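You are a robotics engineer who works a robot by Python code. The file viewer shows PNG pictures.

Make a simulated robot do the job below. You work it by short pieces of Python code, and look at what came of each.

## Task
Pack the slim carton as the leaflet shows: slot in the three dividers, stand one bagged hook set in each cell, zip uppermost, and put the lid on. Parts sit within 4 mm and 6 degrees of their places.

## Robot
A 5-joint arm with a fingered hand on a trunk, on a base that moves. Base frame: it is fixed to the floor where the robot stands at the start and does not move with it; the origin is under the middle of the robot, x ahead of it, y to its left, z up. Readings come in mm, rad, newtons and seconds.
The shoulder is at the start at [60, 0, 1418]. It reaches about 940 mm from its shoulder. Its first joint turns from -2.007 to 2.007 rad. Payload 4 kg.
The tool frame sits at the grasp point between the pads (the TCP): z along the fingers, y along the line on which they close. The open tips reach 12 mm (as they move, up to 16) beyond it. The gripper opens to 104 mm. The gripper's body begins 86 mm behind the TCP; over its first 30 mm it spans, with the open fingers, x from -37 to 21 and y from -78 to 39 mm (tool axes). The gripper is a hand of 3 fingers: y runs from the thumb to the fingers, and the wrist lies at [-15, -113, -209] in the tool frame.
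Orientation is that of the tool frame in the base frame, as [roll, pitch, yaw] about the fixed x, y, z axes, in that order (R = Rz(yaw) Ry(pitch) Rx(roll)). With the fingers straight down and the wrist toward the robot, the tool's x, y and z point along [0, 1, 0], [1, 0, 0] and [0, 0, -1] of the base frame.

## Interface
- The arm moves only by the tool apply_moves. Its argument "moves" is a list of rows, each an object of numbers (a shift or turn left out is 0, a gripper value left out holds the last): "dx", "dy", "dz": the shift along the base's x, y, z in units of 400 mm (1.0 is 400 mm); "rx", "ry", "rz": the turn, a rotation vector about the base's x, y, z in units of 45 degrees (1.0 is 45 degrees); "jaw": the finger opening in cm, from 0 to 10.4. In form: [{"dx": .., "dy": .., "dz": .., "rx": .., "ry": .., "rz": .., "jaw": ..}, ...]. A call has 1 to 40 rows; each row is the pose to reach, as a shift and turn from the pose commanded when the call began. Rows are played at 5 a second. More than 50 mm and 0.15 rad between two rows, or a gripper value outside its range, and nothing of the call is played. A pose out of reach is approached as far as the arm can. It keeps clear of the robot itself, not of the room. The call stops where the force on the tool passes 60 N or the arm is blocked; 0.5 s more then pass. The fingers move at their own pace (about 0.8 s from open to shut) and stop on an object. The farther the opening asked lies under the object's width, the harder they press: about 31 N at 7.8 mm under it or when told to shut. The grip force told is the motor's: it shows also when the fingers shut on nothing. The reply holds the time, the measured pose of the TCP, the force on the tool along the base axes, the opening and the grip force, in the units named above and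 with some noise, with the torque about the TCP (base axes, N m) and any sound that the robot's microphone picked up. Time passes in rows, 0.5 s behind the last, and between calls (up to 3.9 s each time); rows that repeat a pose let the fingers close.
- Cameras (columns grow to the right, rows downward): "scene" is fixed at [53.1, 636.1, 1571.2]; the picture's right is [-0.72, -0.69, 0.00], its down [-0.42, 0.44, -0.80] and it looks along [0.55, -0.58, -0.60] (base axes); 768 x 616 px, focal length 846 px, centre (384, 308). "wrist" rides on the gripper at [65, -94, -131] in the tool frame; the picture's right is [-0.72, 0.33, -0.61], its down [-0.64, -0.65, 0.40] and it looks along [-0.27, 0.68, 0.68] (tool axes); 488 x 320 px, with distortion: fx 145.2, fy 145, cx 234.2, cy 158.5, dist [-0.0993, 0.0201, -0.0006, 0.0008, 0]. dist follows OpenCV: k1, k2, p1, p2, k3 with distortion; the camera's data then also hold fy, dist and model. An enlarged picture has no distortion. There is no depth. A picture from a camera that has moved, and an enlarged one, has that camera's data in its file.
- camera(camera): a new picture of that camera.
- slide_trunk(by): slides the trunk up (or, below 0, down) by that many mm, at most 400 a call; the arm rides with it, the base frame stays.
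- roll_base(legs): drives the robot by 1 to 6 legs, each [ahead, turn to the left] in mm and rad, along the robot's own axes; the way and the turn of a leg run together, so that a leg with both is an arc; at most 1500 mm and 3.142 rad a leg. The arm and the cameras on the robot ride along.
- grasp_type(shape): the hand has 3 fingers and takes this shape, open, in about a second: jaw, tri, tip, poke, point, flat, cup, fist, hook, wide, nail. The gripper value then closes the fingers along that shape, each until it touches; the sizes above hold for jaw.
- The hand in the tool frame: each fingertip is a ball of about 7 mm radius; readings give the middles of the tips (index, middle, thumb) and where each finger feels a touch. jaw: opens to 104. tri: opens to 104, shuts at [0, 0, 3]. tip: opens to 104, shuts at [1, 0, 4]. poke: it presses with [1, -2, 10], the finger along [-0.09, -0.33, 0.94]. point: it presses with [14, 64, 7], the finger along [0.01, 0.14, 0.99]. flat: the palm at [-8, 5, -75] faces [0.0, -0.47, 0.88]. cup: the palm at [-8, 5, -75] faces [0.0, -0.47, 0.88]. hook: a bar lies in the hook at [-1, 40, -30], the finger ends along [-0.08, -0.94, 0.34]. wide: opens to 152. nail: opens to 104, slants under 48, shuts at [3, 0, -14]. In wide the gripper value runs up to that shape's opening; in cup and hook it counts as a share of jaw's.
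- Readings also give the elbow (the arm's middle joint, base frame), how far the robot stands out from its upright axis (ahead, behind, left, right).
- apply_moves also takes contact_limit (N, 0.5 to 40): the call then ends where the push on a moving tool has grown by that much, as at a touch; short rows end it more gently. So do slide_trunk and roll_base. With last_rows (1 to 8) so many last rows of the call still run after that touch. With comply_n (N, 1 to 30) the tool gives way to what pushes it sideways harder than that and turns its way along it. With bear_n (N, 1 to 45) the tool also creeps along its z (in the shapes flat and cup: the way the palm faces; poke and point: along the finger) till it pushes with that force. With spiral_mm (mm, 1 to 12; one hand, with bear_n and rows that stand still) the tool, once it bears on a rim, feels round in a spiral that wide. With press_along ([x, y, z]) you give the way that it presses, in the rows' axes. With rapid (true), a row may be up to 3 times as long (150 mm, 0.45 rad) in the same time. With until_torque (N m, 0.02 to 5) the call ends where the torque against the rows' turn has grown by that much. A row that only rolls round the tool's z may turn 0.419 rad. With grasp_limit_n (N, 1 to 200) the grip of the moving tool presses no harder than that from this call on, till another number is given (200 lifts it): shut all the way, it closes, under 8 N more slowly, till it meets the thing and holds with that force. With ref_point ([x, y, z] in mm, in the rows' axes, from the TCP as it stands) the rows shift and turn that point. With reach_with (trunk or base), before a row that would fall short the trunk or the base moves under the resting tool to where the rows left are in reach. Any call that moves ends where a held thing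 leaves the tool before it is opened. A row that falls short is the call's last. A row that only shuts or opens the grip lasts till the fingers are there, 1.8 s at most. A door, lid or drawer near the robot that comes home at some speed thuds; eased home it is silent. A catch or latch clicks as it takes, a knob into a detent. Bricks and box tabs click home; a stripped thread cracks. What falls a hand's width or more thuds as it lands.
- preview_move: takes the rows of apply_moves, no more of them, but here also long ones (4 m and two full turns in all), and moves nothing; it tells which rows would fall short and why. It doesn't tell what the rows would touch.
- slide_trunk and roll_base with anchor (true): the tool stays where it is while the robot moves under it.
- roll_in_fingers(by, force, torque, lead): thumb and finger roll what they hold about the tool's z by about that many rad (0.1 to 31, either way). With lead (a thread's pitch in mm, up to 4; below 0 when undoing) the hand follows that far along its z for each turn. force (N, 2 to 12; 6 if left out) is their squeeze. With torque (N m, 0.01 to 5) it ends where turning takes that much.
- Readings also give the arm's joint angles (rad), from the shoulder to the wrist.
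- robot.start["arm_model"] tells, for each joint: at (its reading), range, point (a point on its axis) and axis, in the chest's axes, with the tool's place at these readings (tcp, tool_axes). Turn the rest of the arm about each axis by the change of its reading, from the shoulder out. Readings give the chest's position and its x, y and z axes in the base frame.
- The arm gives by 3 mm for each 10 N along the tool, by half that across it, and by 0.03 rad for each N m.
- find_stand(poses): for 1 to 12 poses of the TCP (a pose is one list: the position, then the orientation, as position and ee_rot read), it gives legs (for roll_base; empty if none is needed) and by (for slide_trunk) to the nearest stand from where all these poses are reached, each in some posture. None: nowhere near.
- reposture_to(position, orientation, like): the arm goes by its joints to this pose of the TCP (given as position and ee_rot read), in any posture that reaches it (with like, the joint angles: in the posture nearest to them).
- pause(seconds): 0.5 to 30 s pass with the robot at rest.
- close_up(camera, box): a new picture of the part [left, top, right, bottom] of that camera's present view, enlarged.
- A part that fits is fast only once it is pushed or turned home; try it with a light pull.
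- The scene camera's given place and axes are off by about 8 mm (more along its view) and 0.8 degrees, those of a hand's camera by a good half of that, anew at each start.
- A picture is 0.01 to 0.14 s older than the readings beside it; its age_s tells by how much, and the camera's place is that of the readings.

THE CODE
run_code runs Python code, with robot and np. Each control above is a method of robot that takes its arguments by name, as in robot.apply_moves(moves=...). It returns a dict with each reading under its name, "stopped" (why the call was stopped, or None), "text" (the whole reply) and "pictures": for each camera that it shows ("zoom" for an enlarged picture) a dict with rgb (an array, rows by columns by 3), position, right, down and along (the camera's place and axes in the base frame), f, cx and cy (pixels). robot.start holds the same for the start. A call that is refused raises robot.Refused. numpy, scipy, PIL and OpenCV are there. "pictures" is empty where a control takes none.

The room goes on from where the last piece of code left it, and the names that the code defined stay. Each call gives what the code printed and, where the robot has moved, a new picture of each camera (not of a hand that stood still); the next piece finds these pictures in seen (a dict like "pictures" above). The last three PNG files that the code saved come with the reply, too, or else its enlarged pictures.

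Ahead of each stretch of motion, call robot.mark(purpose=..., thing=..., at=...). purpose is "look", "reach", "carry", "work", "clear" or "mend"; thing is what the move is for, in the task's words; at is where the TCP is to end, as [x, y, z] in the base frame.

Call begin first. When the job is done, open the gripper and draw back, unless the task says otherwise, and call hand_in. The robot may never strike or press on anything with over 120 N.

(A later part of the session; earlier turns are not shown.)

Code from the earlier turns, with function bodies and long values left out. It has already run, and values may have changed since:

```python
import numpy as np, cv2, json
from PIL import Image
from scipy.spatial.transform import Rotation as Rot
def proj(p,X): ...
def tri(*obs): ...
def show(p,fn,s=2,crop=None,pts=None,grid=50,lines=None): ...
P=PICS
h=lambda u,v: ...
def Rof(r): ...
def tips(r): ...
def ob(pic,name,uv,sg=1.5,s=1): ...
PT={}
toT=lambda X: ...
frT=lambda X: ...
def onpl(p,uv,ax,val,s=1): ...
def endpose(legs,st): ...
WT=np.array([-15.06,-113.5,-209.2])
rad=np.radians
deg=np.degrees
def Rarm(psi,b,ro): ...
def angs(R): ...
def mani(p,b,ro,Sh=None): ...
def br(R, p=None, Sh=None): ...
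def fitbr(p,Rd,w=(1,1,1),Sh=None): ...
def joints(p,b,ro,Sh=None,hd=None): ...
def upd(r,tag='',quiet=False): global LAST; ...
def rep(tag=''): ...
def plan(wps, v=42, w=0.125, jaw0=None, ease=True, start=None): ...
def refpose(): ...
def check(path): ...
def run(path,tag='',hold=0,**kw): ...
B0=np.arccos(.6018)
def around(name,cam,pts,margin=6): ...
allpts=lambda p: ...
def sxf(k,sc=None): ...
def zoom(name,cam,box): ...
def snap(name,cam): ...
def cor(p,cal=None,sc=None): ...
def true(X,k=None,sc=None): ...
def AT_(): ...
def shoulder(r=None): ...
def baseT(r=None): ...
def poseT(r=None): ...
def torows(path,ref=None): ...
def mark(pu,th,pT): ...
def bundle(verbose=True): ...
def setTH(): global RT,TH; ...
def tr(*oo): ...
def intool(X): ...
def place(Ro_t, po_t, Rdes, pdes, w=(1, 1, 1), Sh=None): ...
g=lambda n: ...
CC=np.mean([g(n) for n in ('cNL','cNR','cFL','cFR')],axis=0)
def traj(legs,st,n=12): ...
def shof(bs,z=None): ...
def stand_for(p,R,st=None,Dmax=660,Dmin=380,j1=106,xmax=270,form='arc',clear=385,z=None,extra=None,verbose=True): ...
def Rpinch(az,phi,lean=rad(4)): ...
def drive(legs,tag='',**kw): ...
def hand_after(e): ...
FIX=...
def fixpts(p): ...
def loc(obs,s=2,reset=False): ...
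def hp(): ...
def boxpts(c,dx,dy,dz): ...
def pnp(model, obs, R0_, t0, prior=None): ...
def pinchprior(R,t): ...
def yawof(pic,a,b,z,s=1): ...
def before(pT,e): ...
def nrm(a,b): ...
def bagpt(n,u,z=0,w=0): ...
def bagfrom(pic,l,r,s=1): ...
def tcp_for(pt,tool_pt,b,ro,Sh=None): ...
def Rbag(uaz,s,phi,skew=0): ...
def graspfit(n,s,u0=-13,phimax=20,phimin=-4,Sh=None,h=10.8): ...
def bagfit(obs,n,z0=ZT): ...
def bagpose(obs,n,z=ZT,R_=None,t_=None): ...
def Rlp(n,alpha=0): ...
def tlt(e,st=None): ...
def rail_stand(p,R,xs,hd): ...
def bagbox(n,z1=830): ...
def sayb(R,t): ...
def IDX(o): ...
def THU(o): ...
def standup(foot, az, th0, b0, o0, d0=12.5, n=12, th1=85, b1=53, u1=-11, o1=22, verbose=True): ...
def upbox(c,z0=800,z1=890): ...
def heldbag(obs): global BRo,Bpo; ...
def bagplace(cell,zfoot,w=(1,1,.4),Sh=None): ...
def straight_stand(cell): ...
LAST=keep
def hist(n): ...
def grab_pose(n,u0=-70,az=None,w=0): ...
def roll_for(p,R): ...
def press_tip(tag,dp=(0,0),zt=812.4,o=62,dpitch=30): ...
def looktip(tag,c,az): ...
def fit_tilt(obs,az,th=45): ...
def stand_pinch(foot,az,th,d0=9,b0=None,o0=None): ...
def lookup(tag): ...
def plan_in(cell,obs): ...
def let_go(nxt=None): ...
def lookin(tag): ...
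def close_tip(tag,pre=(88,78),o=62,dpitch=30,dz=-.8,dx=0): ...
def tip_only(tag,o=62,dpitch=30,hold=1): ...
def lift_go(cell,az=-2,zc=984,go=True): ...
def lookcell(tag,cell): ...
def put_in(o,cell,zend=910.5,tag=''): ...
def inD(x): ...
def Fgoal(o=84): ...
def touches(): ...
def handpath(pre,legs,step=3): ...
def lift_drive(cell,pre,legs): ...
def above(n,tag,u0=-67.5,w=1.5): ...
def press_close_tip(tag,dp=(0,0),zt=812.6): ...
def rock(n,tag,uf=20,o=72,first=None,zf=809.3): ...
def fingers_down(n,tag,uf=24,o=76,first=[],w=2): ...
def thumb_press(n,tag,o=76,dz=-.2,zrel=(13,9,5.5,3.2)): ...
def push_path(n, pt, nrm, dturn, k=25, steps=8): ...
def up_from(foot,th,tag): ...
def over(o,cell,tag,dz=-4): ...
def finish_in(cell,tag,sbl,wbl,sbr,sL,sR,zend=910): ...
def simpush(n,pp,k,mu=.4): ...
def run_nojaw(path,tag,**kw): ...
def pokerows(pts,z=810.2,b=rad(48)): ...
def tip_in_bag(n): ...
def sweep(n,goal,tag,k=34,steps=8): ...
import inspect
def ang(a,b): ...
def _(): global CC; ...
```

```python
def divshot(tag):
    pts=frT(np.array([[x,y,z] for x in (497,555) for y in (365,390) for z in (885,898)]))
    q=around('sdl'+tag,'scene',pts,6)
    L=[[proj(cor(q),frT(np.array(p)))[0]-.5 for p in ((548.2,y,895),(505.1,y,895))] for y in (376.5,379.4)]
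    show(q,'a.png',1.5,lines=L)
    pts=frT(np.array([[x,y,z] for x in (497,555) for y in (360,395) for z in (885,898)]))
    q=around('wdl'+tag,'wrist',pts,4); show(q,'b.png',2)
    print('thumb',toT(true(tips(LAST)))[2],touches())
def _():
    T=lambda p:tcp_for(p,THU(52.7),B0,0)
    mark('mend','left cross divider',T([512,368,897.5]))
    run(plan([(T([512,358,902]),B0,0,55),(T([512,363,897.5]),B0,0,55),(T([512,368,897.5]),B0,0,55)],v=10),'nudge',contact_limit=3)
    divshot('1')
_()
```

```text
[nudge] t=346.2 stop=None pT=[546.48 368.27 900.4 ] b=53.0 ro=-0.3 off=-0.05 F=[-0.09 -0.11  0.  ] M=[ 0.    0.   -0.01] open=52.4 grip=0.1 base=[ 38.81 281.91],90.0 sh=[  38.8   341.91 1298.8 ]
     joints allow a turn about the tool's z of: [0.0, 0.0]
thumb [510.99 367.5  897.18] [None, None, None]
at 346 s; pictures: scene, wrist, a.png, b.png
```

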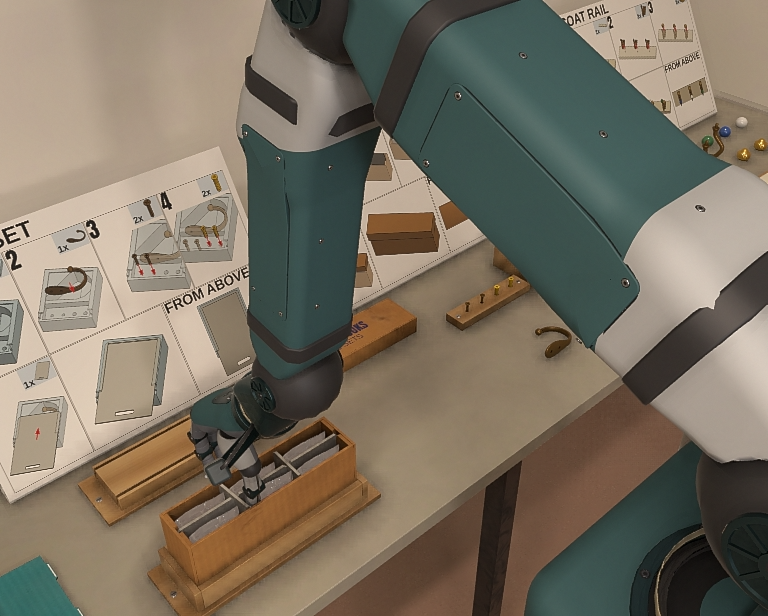

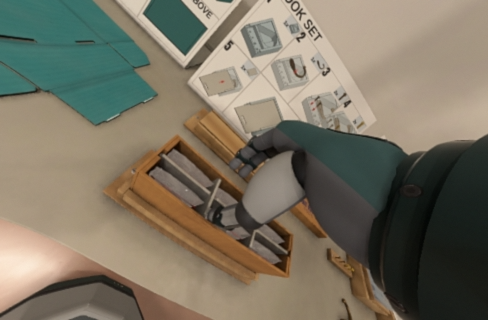

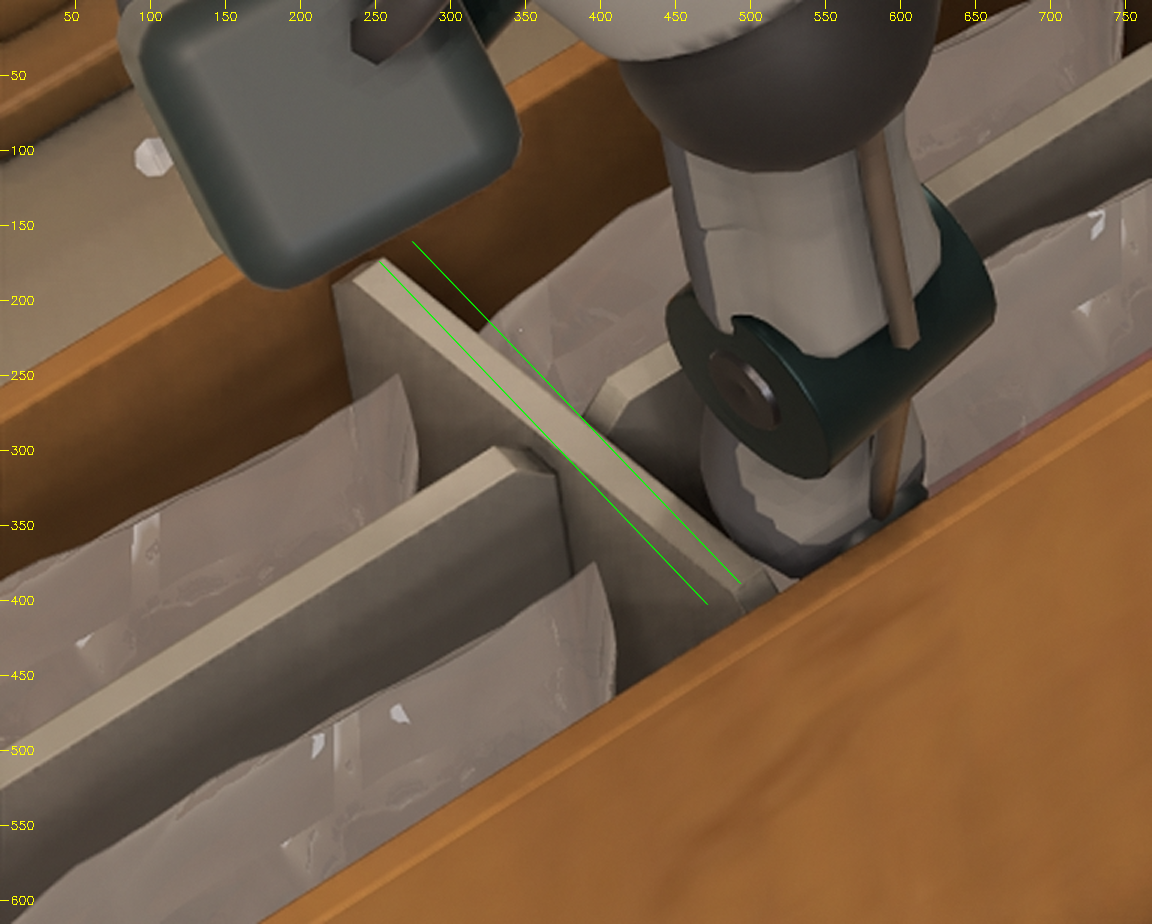

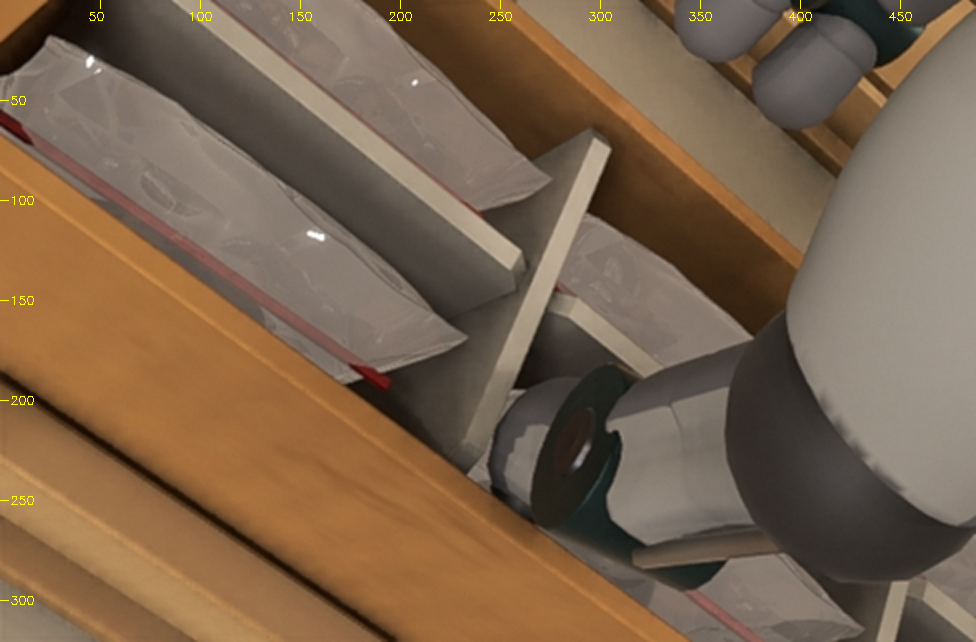

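```python
def _():
    p0,Rr=refpose(); b0,ro0,_=br(Rr,p0)
    mark('mend','left cross divider',p0+[0.5,2.4,0.5])
    run(plan([(p0+[0.5,2.4,0.5],b0,ro0,55)],v=1.3,ease=False),'nudge',contact_limit=3)
    divshot('2')
_()
```

```text
[nudge] t=346.9 stop=None pT=[546.13 369.94 900.9 ] b=53.1 ro=-0.2 off=-0.03 F=[0.08 0.21 0.4 ] M=[-0.01 -0.05 -0.01] open=52.4 grip=0.0 base=[ 38.71 281.9 ],90.0 sh=[  38.7  341.9 1298.8]
     joints allow a turn about the tool's z of: [0.0, 0.0]
thumb [510.64 369.15 897.76] [None, None, None]
at 347 s; pictures: scene, wrist, a.png, b.png
```

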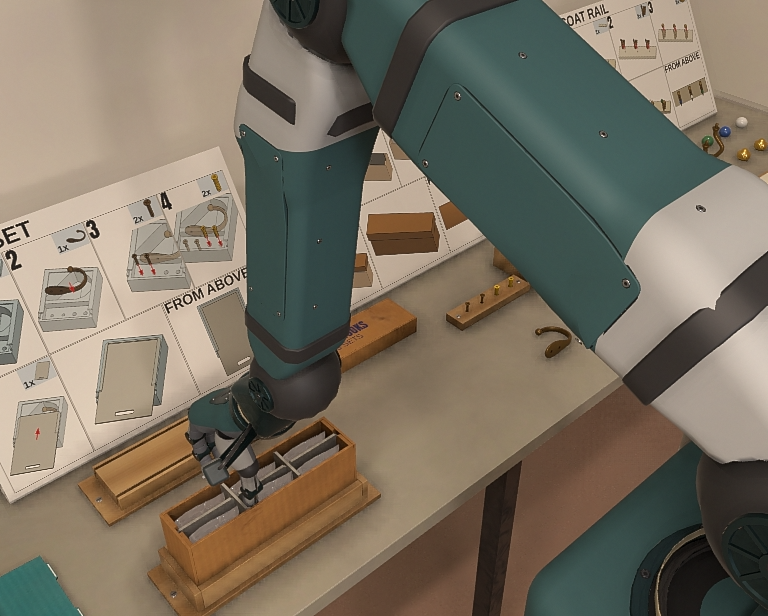

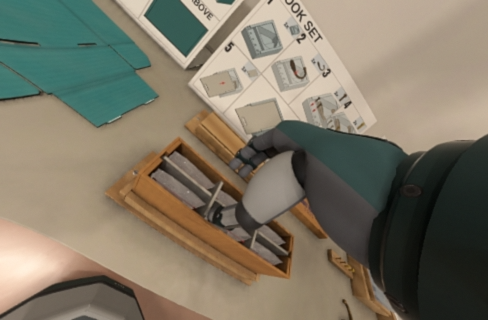

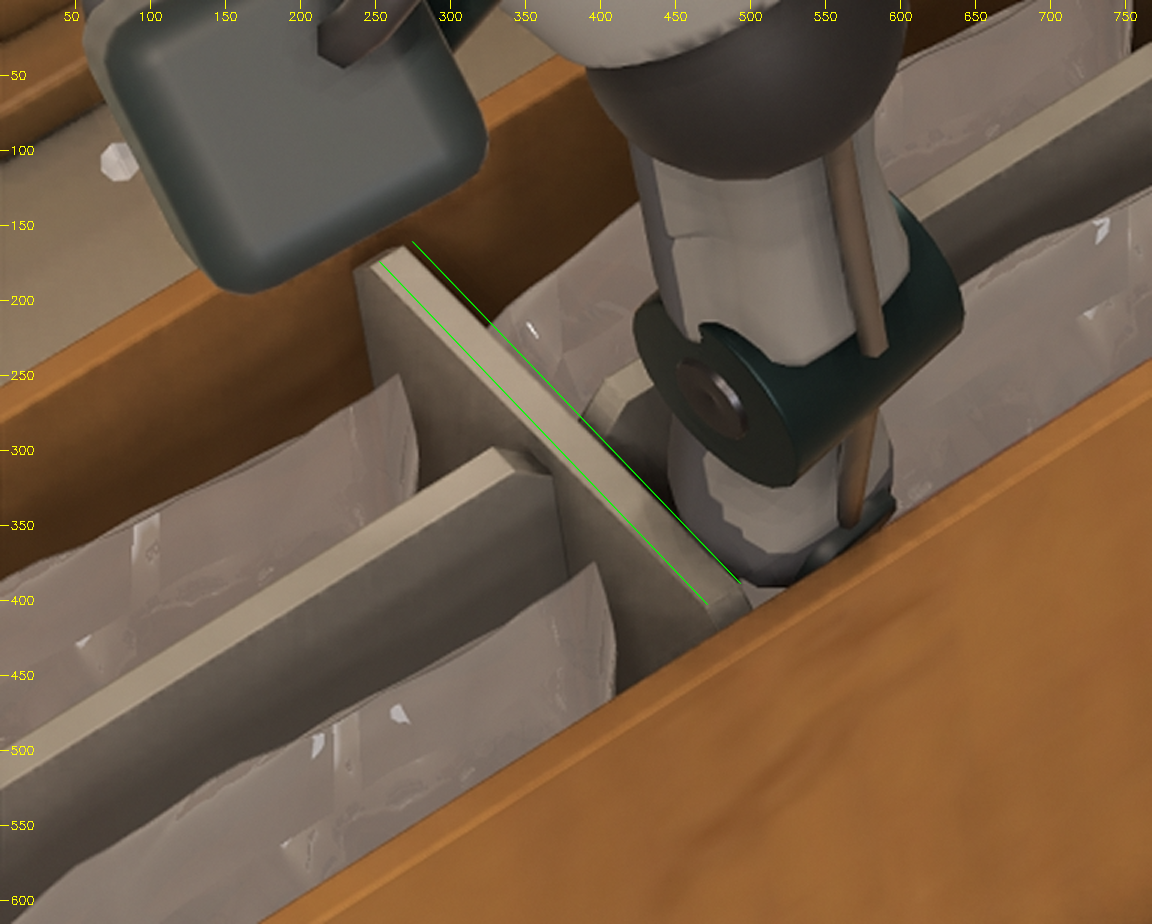

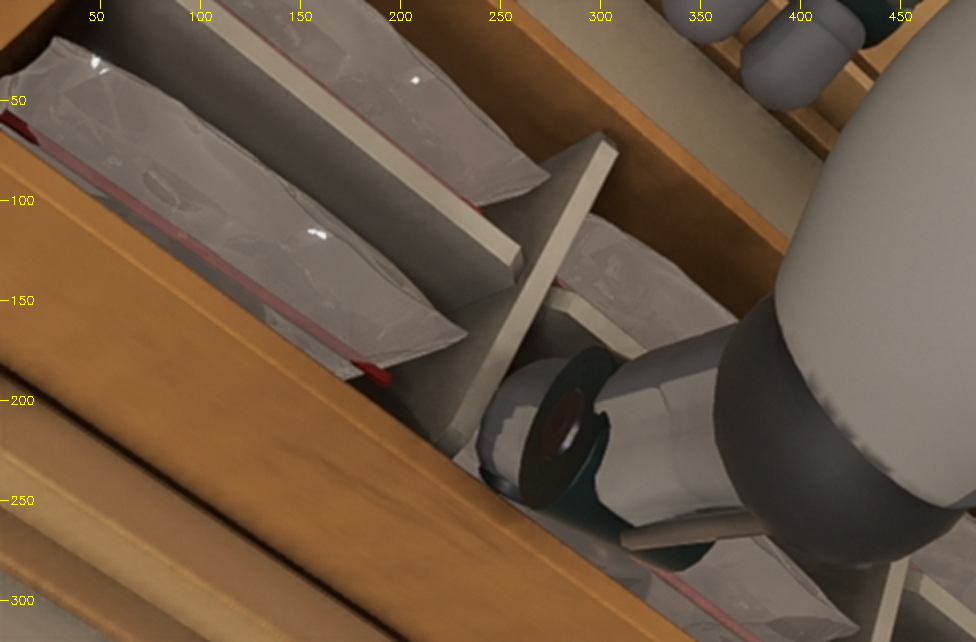

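```python
def _():
    a,b=[onpl('sdl2',e,2,895,1.5) for e in ((403,246),(737,579))]; print(a,b,ang(a,b))
    for n in ('lNL','lNR','lFL','lFR','lNLb','lNRb'): print(n,g(n))
    pts=frT(np.array([[x,y,z] for x in (675,750) for y in (-35,195) for z in (800,830)]))
    q=around('slid','scene',pts,6); show(q,'a.png',1.5,pts=[proj(cor(q),PT[n])[0] for n in ('lNL','lNR','lFL','lFR','lNLb','lNRb')])
    q=around('wlid','wrist',pts,6); show(q,'b.png',2)
_()
```

```text
[548.22 377.3  895.  ] [505.55 376.45 895.  ] 1.1
lNL [678.16 187.38 827.28]
lNR [678.21 -30.4  827.28]
lFL [741.75 187.48 827.31]
lFR [741.65 -30.49 827.31]
lNLb [678.14 187.38 801.66]
lNRb [678.22 -30.37 801.67]
at 347 s; pictures: a.png, b.png
```

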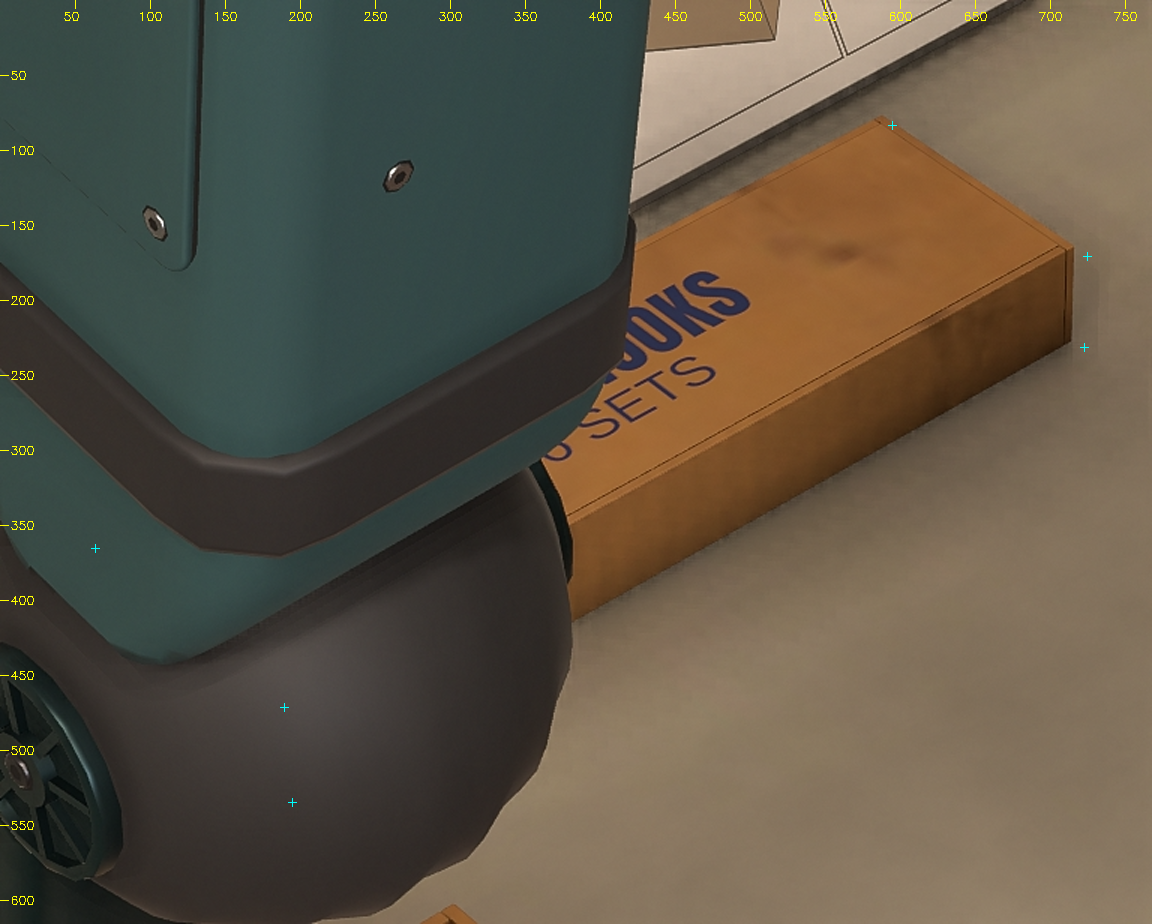

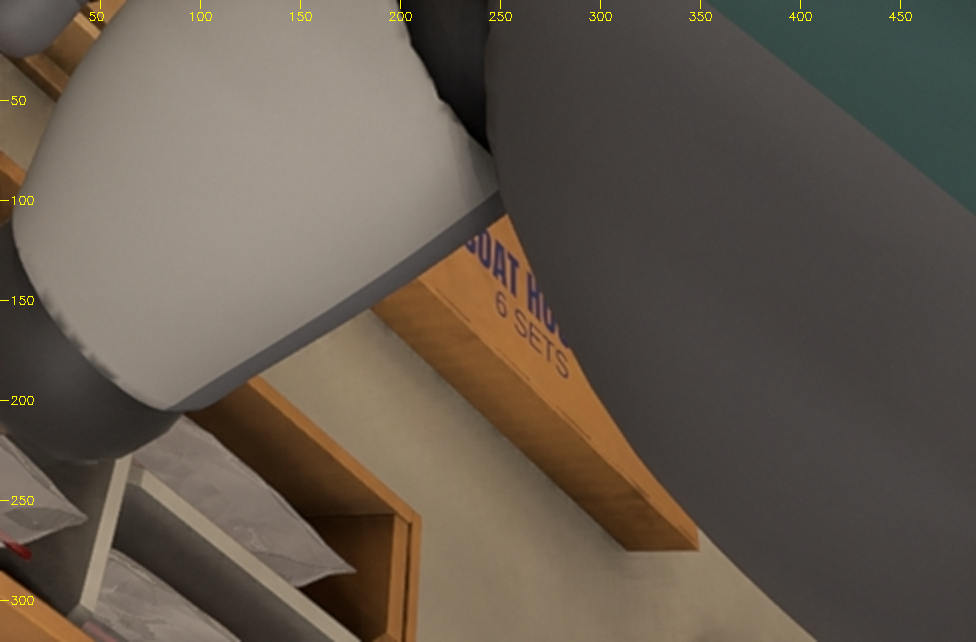

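```python
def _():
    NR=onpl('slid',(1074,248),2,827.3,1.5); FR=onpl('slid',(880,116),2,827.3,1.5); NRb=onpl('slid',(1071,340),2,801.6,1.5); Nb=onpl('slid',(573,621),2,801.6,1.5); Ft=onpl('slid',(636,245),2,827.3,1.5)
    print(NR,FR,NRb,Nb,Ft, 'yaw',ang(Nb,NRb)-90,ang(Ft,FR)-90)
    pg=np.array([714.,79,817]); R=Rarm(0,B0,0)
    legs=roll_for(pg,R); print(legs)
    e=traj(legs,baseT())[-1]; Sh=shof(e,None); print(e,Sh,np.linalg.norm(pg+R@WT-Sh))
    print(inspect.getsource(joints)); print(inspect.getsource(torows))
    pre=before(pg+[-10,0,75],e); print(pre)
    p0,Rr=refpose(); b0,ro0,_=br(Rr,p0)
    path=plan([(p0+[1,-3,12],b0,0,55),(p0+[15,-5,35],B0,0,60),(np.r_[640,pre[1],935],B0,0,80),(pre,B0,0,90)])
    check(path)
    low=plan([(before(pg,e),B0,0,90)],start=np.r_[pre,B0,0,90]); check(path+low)
_()
```

```text
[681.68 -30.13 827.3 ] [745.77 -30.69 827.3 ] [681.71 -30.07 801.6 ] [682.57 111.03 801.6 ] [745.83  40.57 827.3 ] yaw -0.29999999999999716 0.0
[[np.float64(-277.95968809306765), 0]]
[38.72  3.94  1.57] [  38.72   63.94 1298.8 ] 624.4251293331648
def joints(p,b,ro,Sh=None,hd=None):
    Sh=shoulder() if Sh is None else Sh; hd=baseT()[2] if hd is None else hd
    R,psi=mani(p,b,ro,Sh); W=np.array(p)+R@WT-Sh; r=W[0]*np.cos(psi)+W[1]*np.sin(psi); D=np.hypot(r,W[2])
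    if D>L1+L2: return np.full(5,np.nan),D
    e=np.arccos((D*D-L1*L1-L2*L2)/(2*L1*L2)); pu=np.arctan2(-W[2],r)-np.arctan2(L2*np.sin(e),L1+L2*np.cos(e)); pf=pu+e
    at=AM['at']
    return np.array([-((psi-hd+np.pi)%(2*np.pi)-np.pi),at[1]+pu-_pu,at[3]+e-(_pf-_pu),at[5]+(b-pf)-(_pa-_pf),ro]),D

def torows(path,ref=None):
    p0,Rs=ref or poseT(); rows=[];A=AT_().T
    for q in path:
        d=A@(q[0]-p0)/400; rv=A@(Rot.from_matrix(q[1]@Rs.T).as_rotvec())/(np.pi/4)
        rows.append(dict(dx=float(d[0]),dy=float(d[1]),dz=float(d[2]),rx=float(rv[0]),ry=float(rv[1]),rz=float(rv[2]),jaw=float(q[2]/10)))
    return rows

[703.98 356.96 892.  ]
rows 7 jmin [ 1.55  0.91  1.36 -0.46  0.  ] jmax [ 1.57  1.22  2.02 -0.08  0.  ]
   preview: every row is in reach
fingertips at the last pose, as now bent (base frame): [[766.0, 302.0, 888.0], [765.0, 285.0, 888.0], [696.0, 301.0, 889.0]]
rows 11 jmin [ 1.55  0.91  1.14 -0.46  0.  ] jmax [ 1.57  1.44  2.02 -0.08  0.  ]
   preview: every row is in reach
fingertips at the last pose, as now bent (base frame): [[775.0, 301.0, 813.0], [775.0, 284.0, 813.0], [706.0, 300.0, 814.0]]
at 347 s; pictures: scene, wrist
```

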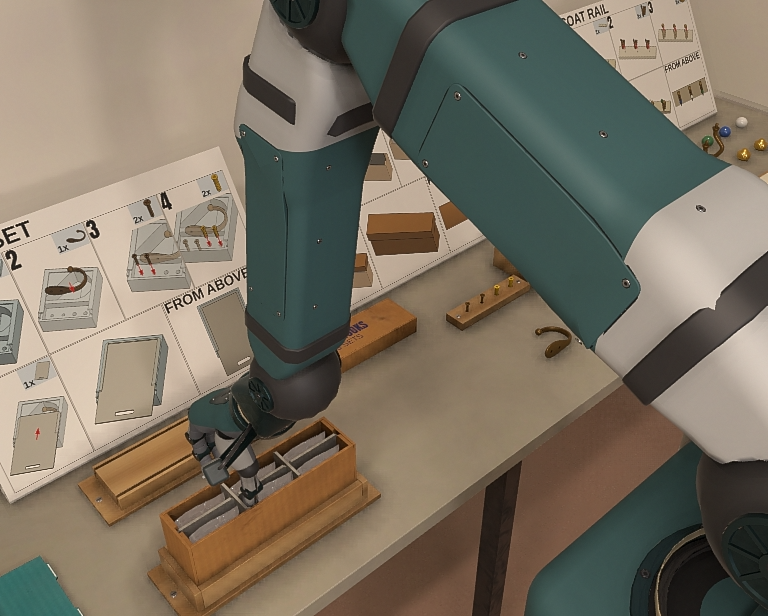

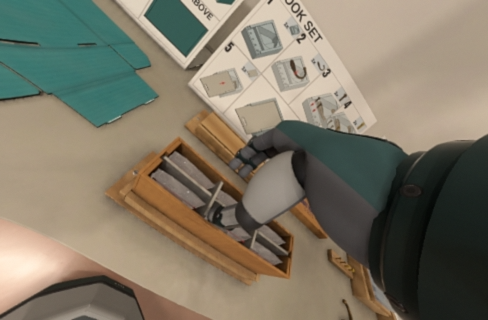

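```python
def _():
    pg=np.array([714.2,78.6,817]); R=Rarm(rad(-0.25),B0,0)
    legs=roll_for(pg,R); e=traj(legs,baseT())[-1]
    pre=before(pg+[-6,0,65],e)
    p0,Rr=refpose(); b0,ro0,_=br(Rr,p0)
    mark('clear','left cross divider',p0+[15,-5,35])
    path=plan([(p0+[1,-2,12],b0,0,55),(p0+[15,-5,35],B0,0,55),(np.r_[640,pre[1],932],B0,0,80),(pre,B0,0,90)],v=36)
    print([np.round(q[0]).tolist() for q in path])
    mark('reach','lid',pg+[-6,0,65])
    run(path,'to lid')
    drive(legs,'roll')
    q=snap('wl0','wrist'); 
    pts=frT(np.array([[x,y,z] for x in (650,750) for y in (-35,260) for z in (800,830)]))
    q=around('wl1','wrist',pts,6); show(q,'a.png',2,pts=fixpts(q))
    pts=frT(np.array([[x,y,z] for x in (497,555) for y in (238,449) for z in (880,900)]))
    q=around('sall','scene',pts,6); show(q,'b.png',1.5)
_()
```

```text
[[548.0, 368.0, 916.0], [568.0, 364.0, 936.0], [598.0, 358.0, 935.0], [629.0, 354.0, 933.0], [660.0, 354.0, 926.0], [685.0, 354.0, 907.0], [701.0, 354.0, 890.0], [708.0, 354.0, 882.0]]
[to lid] t=349.0 stop=None pT=[708.9  356.32 881.3 ] b=52.8 ro=-0.2 off=-0.09 F=[-0.28 -0.22 -0.3 ] M=[ 0.   -0.03 -0.01] open=90.5 grip=0.0 base=[ 38.7 282. ],90.0 sh=[  38.69  342.   1298.9 ]
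     joints allow a turn about the tool's z of: [0.0, 0.0]
[roll] t=351.2 stop=None pT=[709.24  76.52 882.  ] b=52.7 ro=-0.3 off=0.10 F=[-0.23  0.38 -0.8 ] M=[ 0.01  0.   -0.04] open=90.5 grip=0.0 base=[38.34  1.04],90.2 sh=[  38.09   61.04 1299.42]
at 351 s; pictures: scene, wrist, a.png, b.png
```

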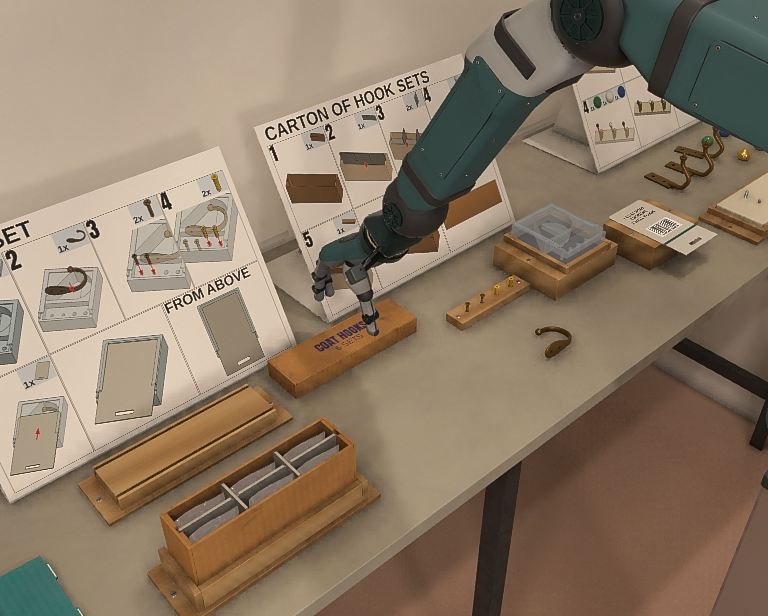

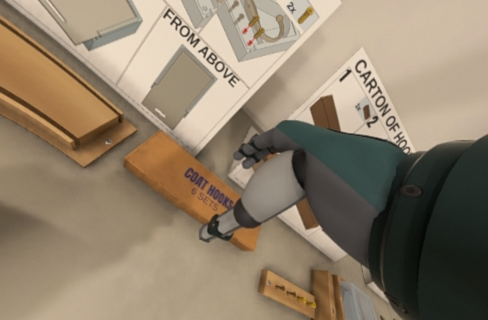

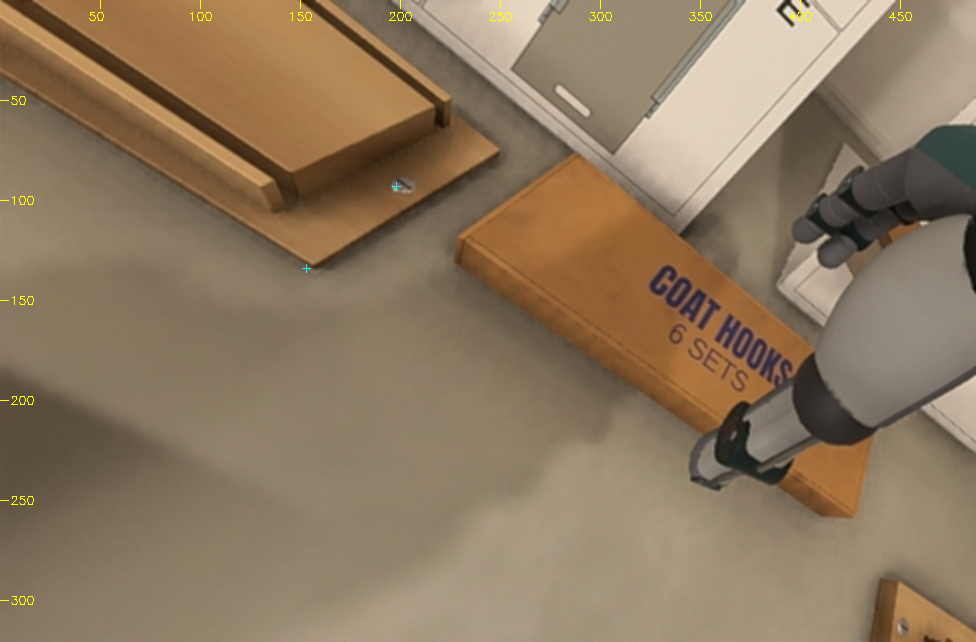

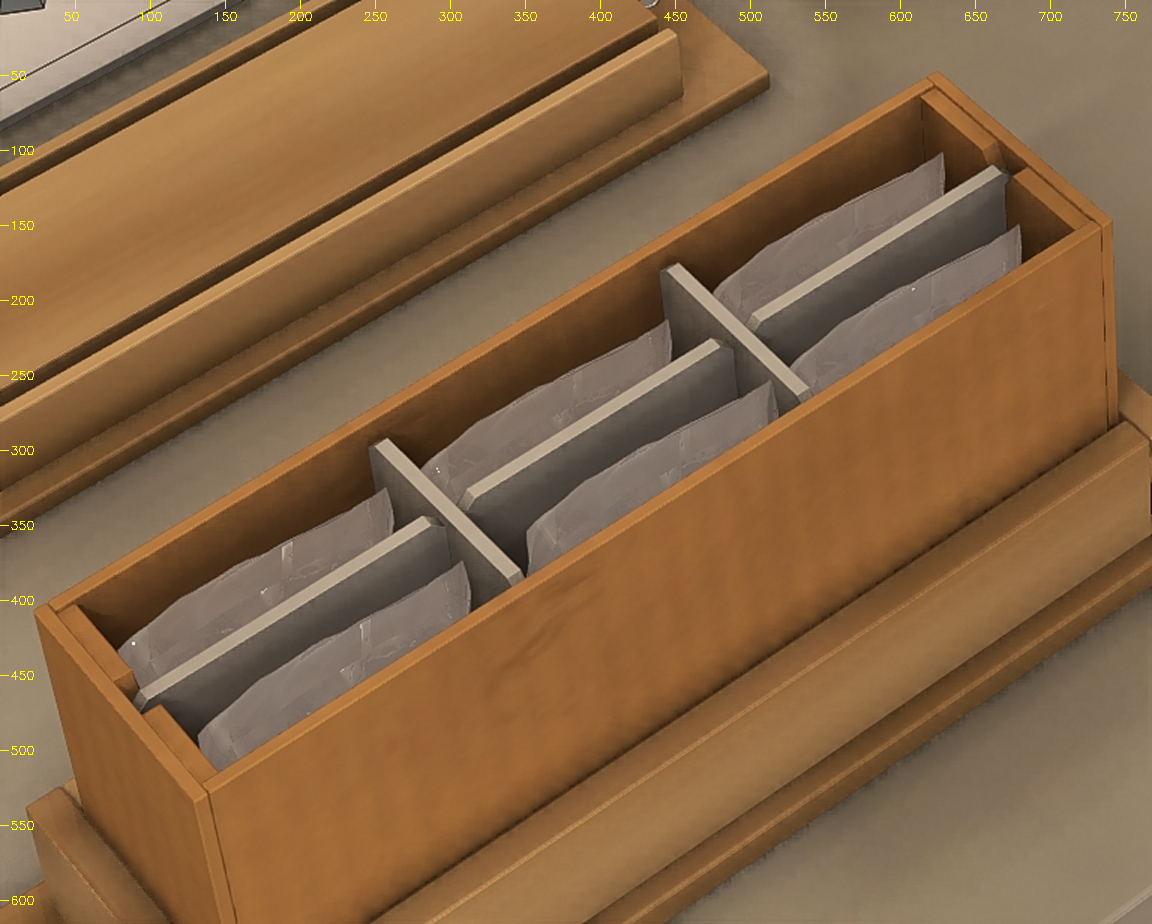

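```python
LL,LW,LH=217.8,63.6,25.6
LM={n+s+b:np.array([sx*LW/2,sy*LL/2,-LH if b else 0.]) for n,sx in (('N',-1),('F',1)) for s,sy in (('L',1),('R',-1)) for b in ('','b')}
def tiles(tag,cam,ptsT,fn,m=7,size=None):
    # one enlargement per named point; a cross marks the expected place
    row=[]
    for n,c in ptsT.items():
        pts=frT(np.array([np.array(c)+[x,y,z] for x in (-m,m) for y in (-m,m) for z in (-m*.7,m*.7)]))
        q=around(tag+n,cam,pts,2); uv=proj(cor(q),frT(np.array(c)))[0]
        im=q['rgb'].copy()
        H,W=im.shape[:2]; x0,y0=W//2-160,H//2-160; im=np.ascontiguousarray(im[y0:y0+320,x0:x0+320]); q['off']=(x0,y0)
        u,v=int(round(uv[0]-.5))-x0,int(round(uv[1]-.5))-y0
        for d in ((1,0),(-1,0),(0,1),(0,-1)): cv2.line(im,(u+5*d[0],v+5*d[1]),(u+12*d[0],v+12*d[1]),(0,255,255),1)
        cv2.putText(im,n,(4,16),0,.5,(255,255,0),1); im[-1]=0; im[:,-1]=0; row.append(im); q['slot']=len(row)-1
    while len(row)%3: row.append(row[0]*0)
    Image.fromarray(np.vstack([np.hstack(row[i:i+3]) for i in range(0,len(row),3)])).save(fn)
def tuv(pic,uv):
    q=P[pic]; return (uv[0]-320*(q['slot']%3)+q['off'][0],uv[1]-320*(q['slot']//3)+q['off'][1])
def _():
    c=np.array([714.2,78.6,827.3])
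    tiles('sL','scene',{n:c+LM[n] for n in ('NL','FL','NLb','NR','FR','NRb')},'a.png')
    d={n:c+LM[n] for n in ('NL','FL','NLb','NR','NRb')}; d.update({n:g(n) for n in ('scrRR','rNR')})
    tiles('wL','wrist',d,'b.png',m=9)
_()
```

```text
at 351 s; pictures: a.png, b.png
```

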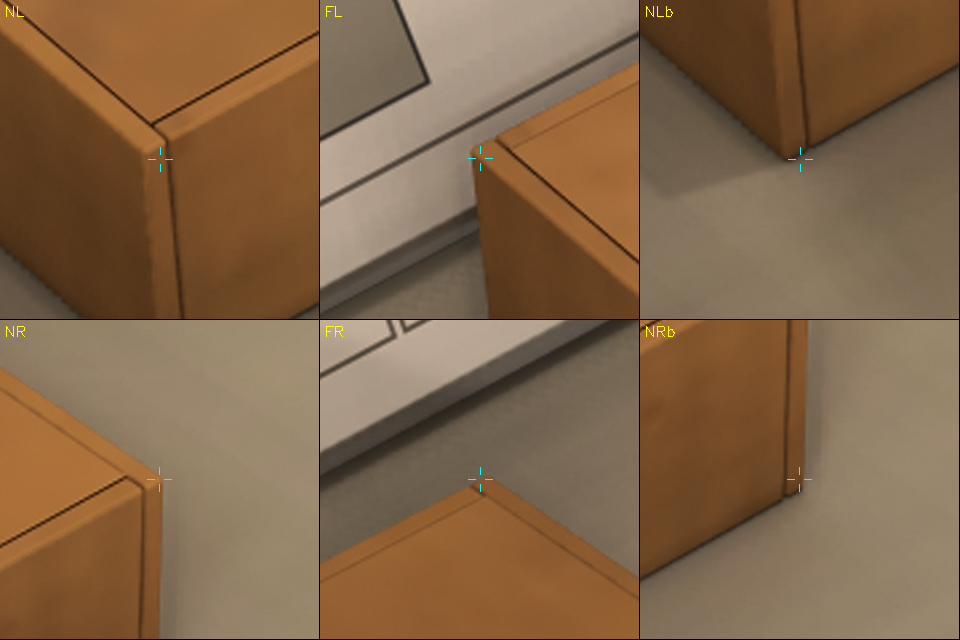

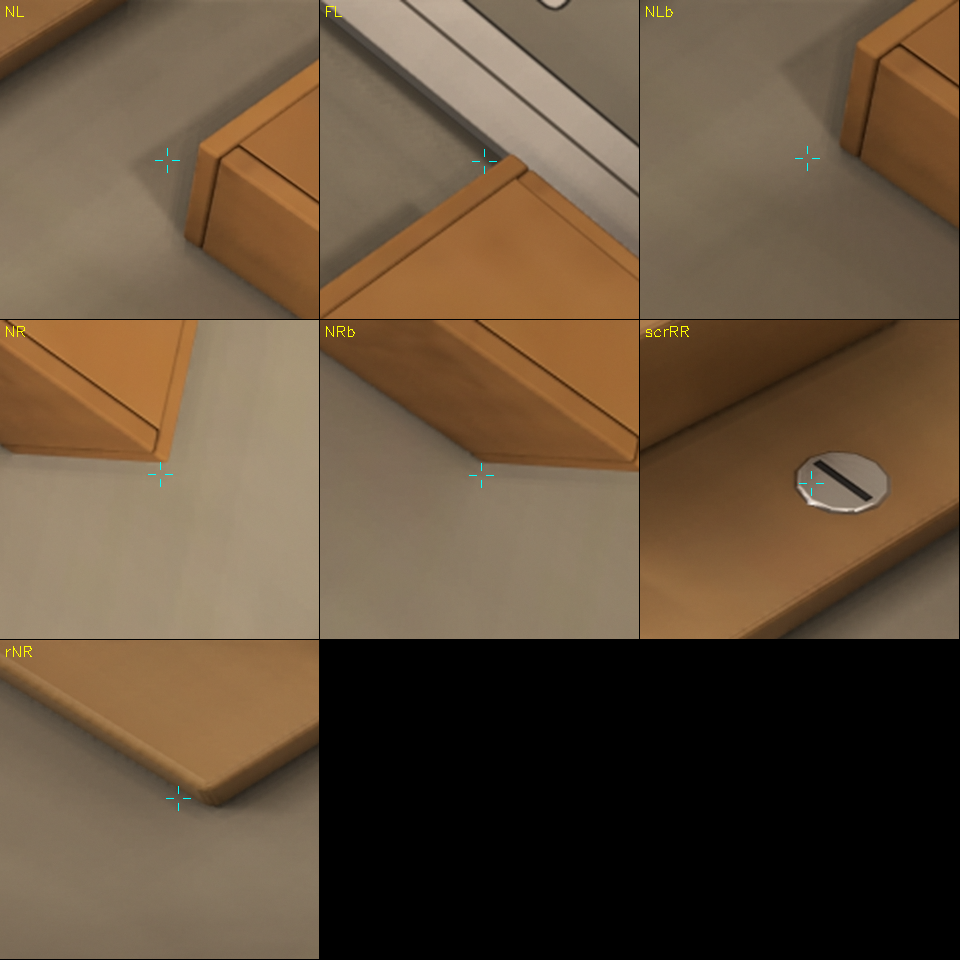

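```python
def _():
    so=dict(NL=(143,152),FL=(470,149),NR=(162,479),FR=(483,477),NLb=(783,159),NRb=(804,489))
    sj=dict(NL=(152,123),FL=(509,148),NR=(127,476),FR=(485,494))
    X={}
    for n,uv in so.items():
        X[n]=onpl('sL'+n,tuv('sL'+n,uv),2,801.6 if n.endswith('b') else 827.3); print(n,X[n]); PT['l'+n]=frT(X[n])
    J={}
    for n,uv in sj.items():
        J[n]=onpl('sL'+n,tuv('sL'+n,uv),2,827.3); print('j'+n,J[n]); PT['j'+n]=frT(J[n])
    print('inner L',np.linalg.norm(J['NL']-J['NR']),np.linalg.norm(J['FL']-J['FR']),'W',np.linalg.norm(J['NL']-J['FL']),np.linalg.norm(J['NR']-J['FR']),'centre',np.mean(list(J.values()),0),'yaw',ang(J['NL'],J['NR'])-90,ang(J['FL'],J['FR'])-90)
    print('outer L',np.linalg.norm(X['NL']-X['NR']),np.linalg.norm(X['FL']-X['FR']),'W',np.linalg.norm(X['NL']-X['FL']),np.linalg.norm(X['NR']-X['FR']))
    wo={'NL':dict(lNL=(200,146),jNL=(239,146)),'FL':dict(lFL=(513,153),jFL=(517,179)),'NLb':dict(lNLb=(840,145)),'NR':dict(lNR=(166,462),jNR=(159,429)),'NRb':dict(lNRb=(480,461)),'scrRR':dict(scrRR=(843,480)),'rNR':dict(rNR=(208,791))}
    loc({'wL'+k:{n:tuv('wL'+k,uv) for n,uv in d.items()} for k,d in wo.items()},s=1,reset=True); rep()
    print(toT(true(tips(LAST))), deg(mani(np.array([714.4,78.8,817]),B0,0)[1]))
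_()
```

```text
NL [683.99 188.04 827.3 ]
FL [747.55 187.41 827.3 ]
NR [682.22 -30.47 827.3 ]
FR [746.02 -30.74 827.3 ]
NLb [683.44 188.51 801.6 ]
NRb [681.17 -29.74 801.6 ]
jNL [686.33 185.36 827.3 ]
jFL [745.45 184.85 827.3 ]
jNR [684.64 -28.4  827.3 ]
jFR [743.91 -29.1  827.3 ]
inner L 213.77267584799893 213.95930901453204 W 59.12173040729693 59.27032273987875 centre [715.09  78.18 827.3 ] yaw -0.5 -0.4000000000000057
outer L 218.51301730380317 218.14652764672437 W 63.558843958316224 63.80335840581881
loc cost 10.6 tcp moved by [-1.98  1.1   0.  ] dyaw -0.03 +- 0.14 [('lFL', [0.0, 0.2]), ('jFL', [0.4, 0.1]), ('lNL', [0.1, -0.4]), ('jNL', [0.5, -0.1]), ('lNLb', [-1.2, -0.6]), ('lNR', [0.1, -0.3]), ('jNR', [0.1, -0.2]), ('lNRb', [0.1, 0.9]), ('rNR', [0.3, 0.3]), ('scrRR', [-0.7, 0.2])]
[] t=351.2 stop=None pT=[707.26  77.63 882.  ] b=52.7 ro=-0.3 off=0.10 F=[-0.23  0.38 -0.8 ] M=[ 0.01  0.   -0.04] open=90.5 grip=0.0 base=[36.31  2.53],90.2 sh=[  36.1    62.53 1299.42]
[[759.14  83.99 878.48]
 [758.94  65.69 878.81]
 [654.07  77.24 879.3 ]] 0.10193467951757672
at 351 s; pictures: none, as the robot has not moved
```

```python
def _():
    pg=np.array([715.3,79.2,818.5])
    mark('reach','lid',pg)
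    path=plan([(pg+[0,0,28],B0,0,84),(pg,B0,0,80)],v=24)
    run(path,'down',contact_limit=8)
    print(toT(true(tips(LAST))))
    if LAST['stopped'] is None:
        p0,Rr=refpose(); b0,ro0,_=br(Rr,p0)
        run([(p0,Rr,0.,b0,ro0)],'grip',hold=1,grasp_limit_n=20)
        print(toT(true(tips(LAST))),touches())
    c=np.array([715.1,78.4,827.3])
    tiles('sM','scene',{n:c+LM[n] for n in ('NL','FL','NLb','NR','FR','NRb')},'a.png')
_()
```

```text
[down] t=354.9 stop=None pT=[716.16  79.09 817.5 ] b=53.0 ro=-0.1 off=0.08 F=[ 0.42 -0.27  0.  ] M=[-0.    0.02  0.  ] open=80.6 grip=0.0 base=[36.37  3.04],90.2 sh=[  36.16   63.04 1299.4 ]
     joints allow a turn about the tool's z of: [0.0, 0.0]
[[763.34  86.64 813.57]
 [763.5   68.34 813.17]
 [667.36  78.63 815.13]]
[grip] t=356.4 stop=None pT=[716.06  79.08 817.4 ] b=53.1 ro=-0.1 off=0.08 F=[-0.69 -0.16 -0.2 ] M=[ 0.   -0.01  0.  ] open=58.0 grip=20.1 base=[36.37  3.04],90.2 sh=[  36.16   63.04 1299.4 ]
     mean force: [0.02, -0.14, 0.11] | touch: [[6.1, 32.9, 3.6], [-11.1, 31.3, 3.9], [-0.1, -32.5, 3.7]] | joints allow a turn about the tool's z of: [0.0, 0.0]
[[752.43  85.5  812.91]
 [753.69  67.9  812.8 ]
 [678.76  79.26 814.3 ]] [[6.1, 32.9, 3.6], [-11.1, 31.3, 3.9], [-0.1, -32.5, 3.7]]
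at 356 s; pictures: scene, wrist, a.png
```

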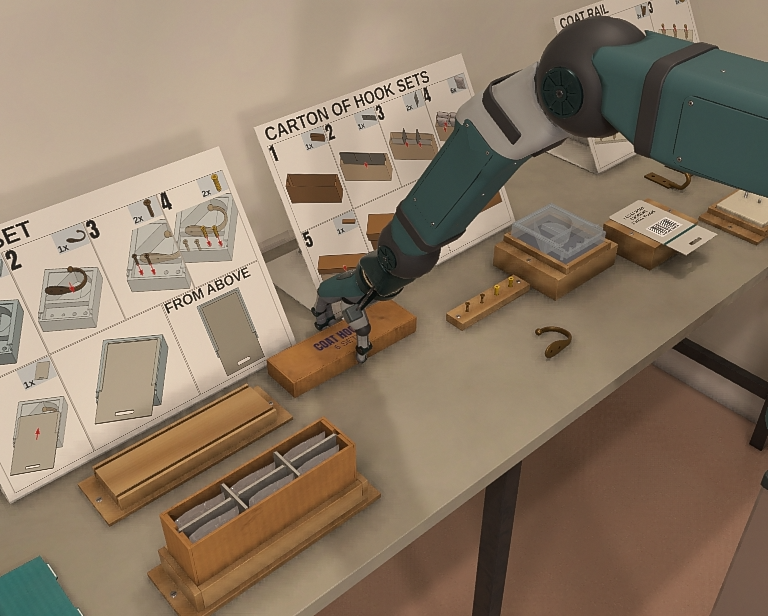

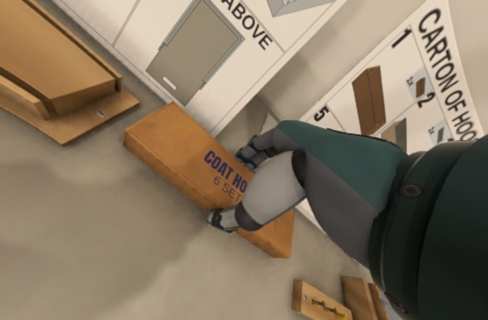

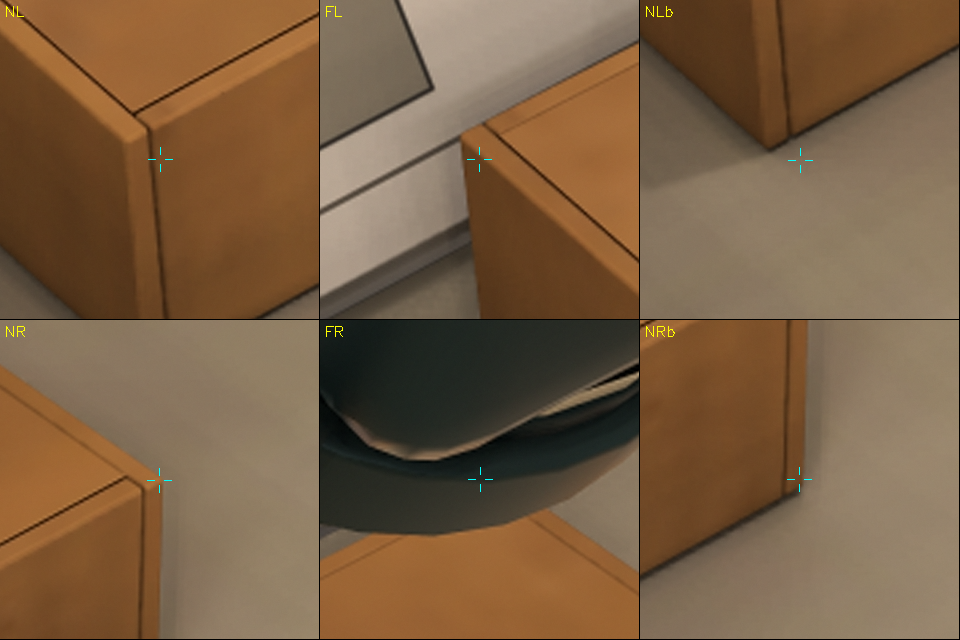

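```python
def _():
    global LID
    p0,Rr=refpose(); b0,ro0,_=br(Rr,p0)
    Rh=poseT()[1]
    sj=dict(NL=(134,113),FL=(498,133),NR=(127,476))
    J={n:onpl('sM'+n,tuv('sM'+n,uv),2,827.3) for n,uv in sj.items()}; print(J)
    yaw=np.arctan2(*(J['NL']-J['NR'])[[1,0]])-np.pi/2; c=(J['FL']+J['NR'])/2; print(deg(yaw),c)
    Ro=Rot.from_euler('z',yaw).as_matrix(); LID=(Rh.T@Ro,Rh.T@(c-p0)); print(LID[1])
    pre=np.array([530,p0[1],934.])
    mark('carry','lid',np.r_[CC,934])
    path=plan([(p0+[-1,0,18],b0,ro0,0),(np.r_[690,p0[1],880],B0+rad(1),0,0),(np.r_[610,p0[1],926],B0+rad(4),0,0),(pre,B0+rad(6),0,0)],v=30,jaw0=0)
    run(path,'lift'); print(touches())
_()
def lidpose():
    p,R=poseT(); return R@LID[0],p+R@LID[1]
LM.update({'j'+n+s:np.array([sx*59.2/2,sy*213.85/2,0.]) for n,sx in (('N',-1),('F',1)) for s,sy in (('L',1),('R',-1))})
LL,LW=218.3,63.7
LM.update({n+s+b:np.array([sx*LW/2,sy*LL/2,-LH if b else 0.]) for n,sx in (('N',-1),('F',1)) for s,sy in (('L',1),('R',-1)) for b in ('','b')})
def lidtiles(tag,names=('NL','FL','NLb','NR','FR','NRb'),extra=(),extras=()):
    R,t=lidpose()
    d={n:t+R@LM[n] for n in names}
    tiles('s'+tag,'scene',{**d,**{n:g(n) for n in extras}},'a.png'); tiles('w'+tag,'wrist',{**d,**{n:g(n) for n in extra}},'b.png',m=9)
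lidtiles('N')
```

```text
{'NL': array([689.27, 185.51, 827.3 ]), 'FL': array([748.58, 184.19, 827.3 ]), 'NR': array([685.62, -28.72, 827.3 ])}
-0.9753819861017643 [717.1   77.73 827.3 ]
[-1.35  1.01 -9.9 ]
[lift] t=358.8 stop=None pT=[529.85  79.56 934.9 ] b=58.6 ro=0.2 off=-0.00 F=[-0.18  0.89 -0.8 ] M=[0.01 0.01 0.04] open=55.3 grip=20.1 base=[36.17  3.02],90.2 sh=[  35.96   63.02 1299.4 ]
     touch: [[5.6, 33.3, 3.7], [-11.1, 31.8, 3.9], [0.0, -30.5, 2.5]] | joints allow a turn about the tool's z of: [0.0, 0.0]
[[5.6, 33.3, 3.7], [-11.1, 31.8, 3.9], [0.0, -30.5, 2.5]]
at 359 s; pictures: scene, wrist, a.png, b.png
```

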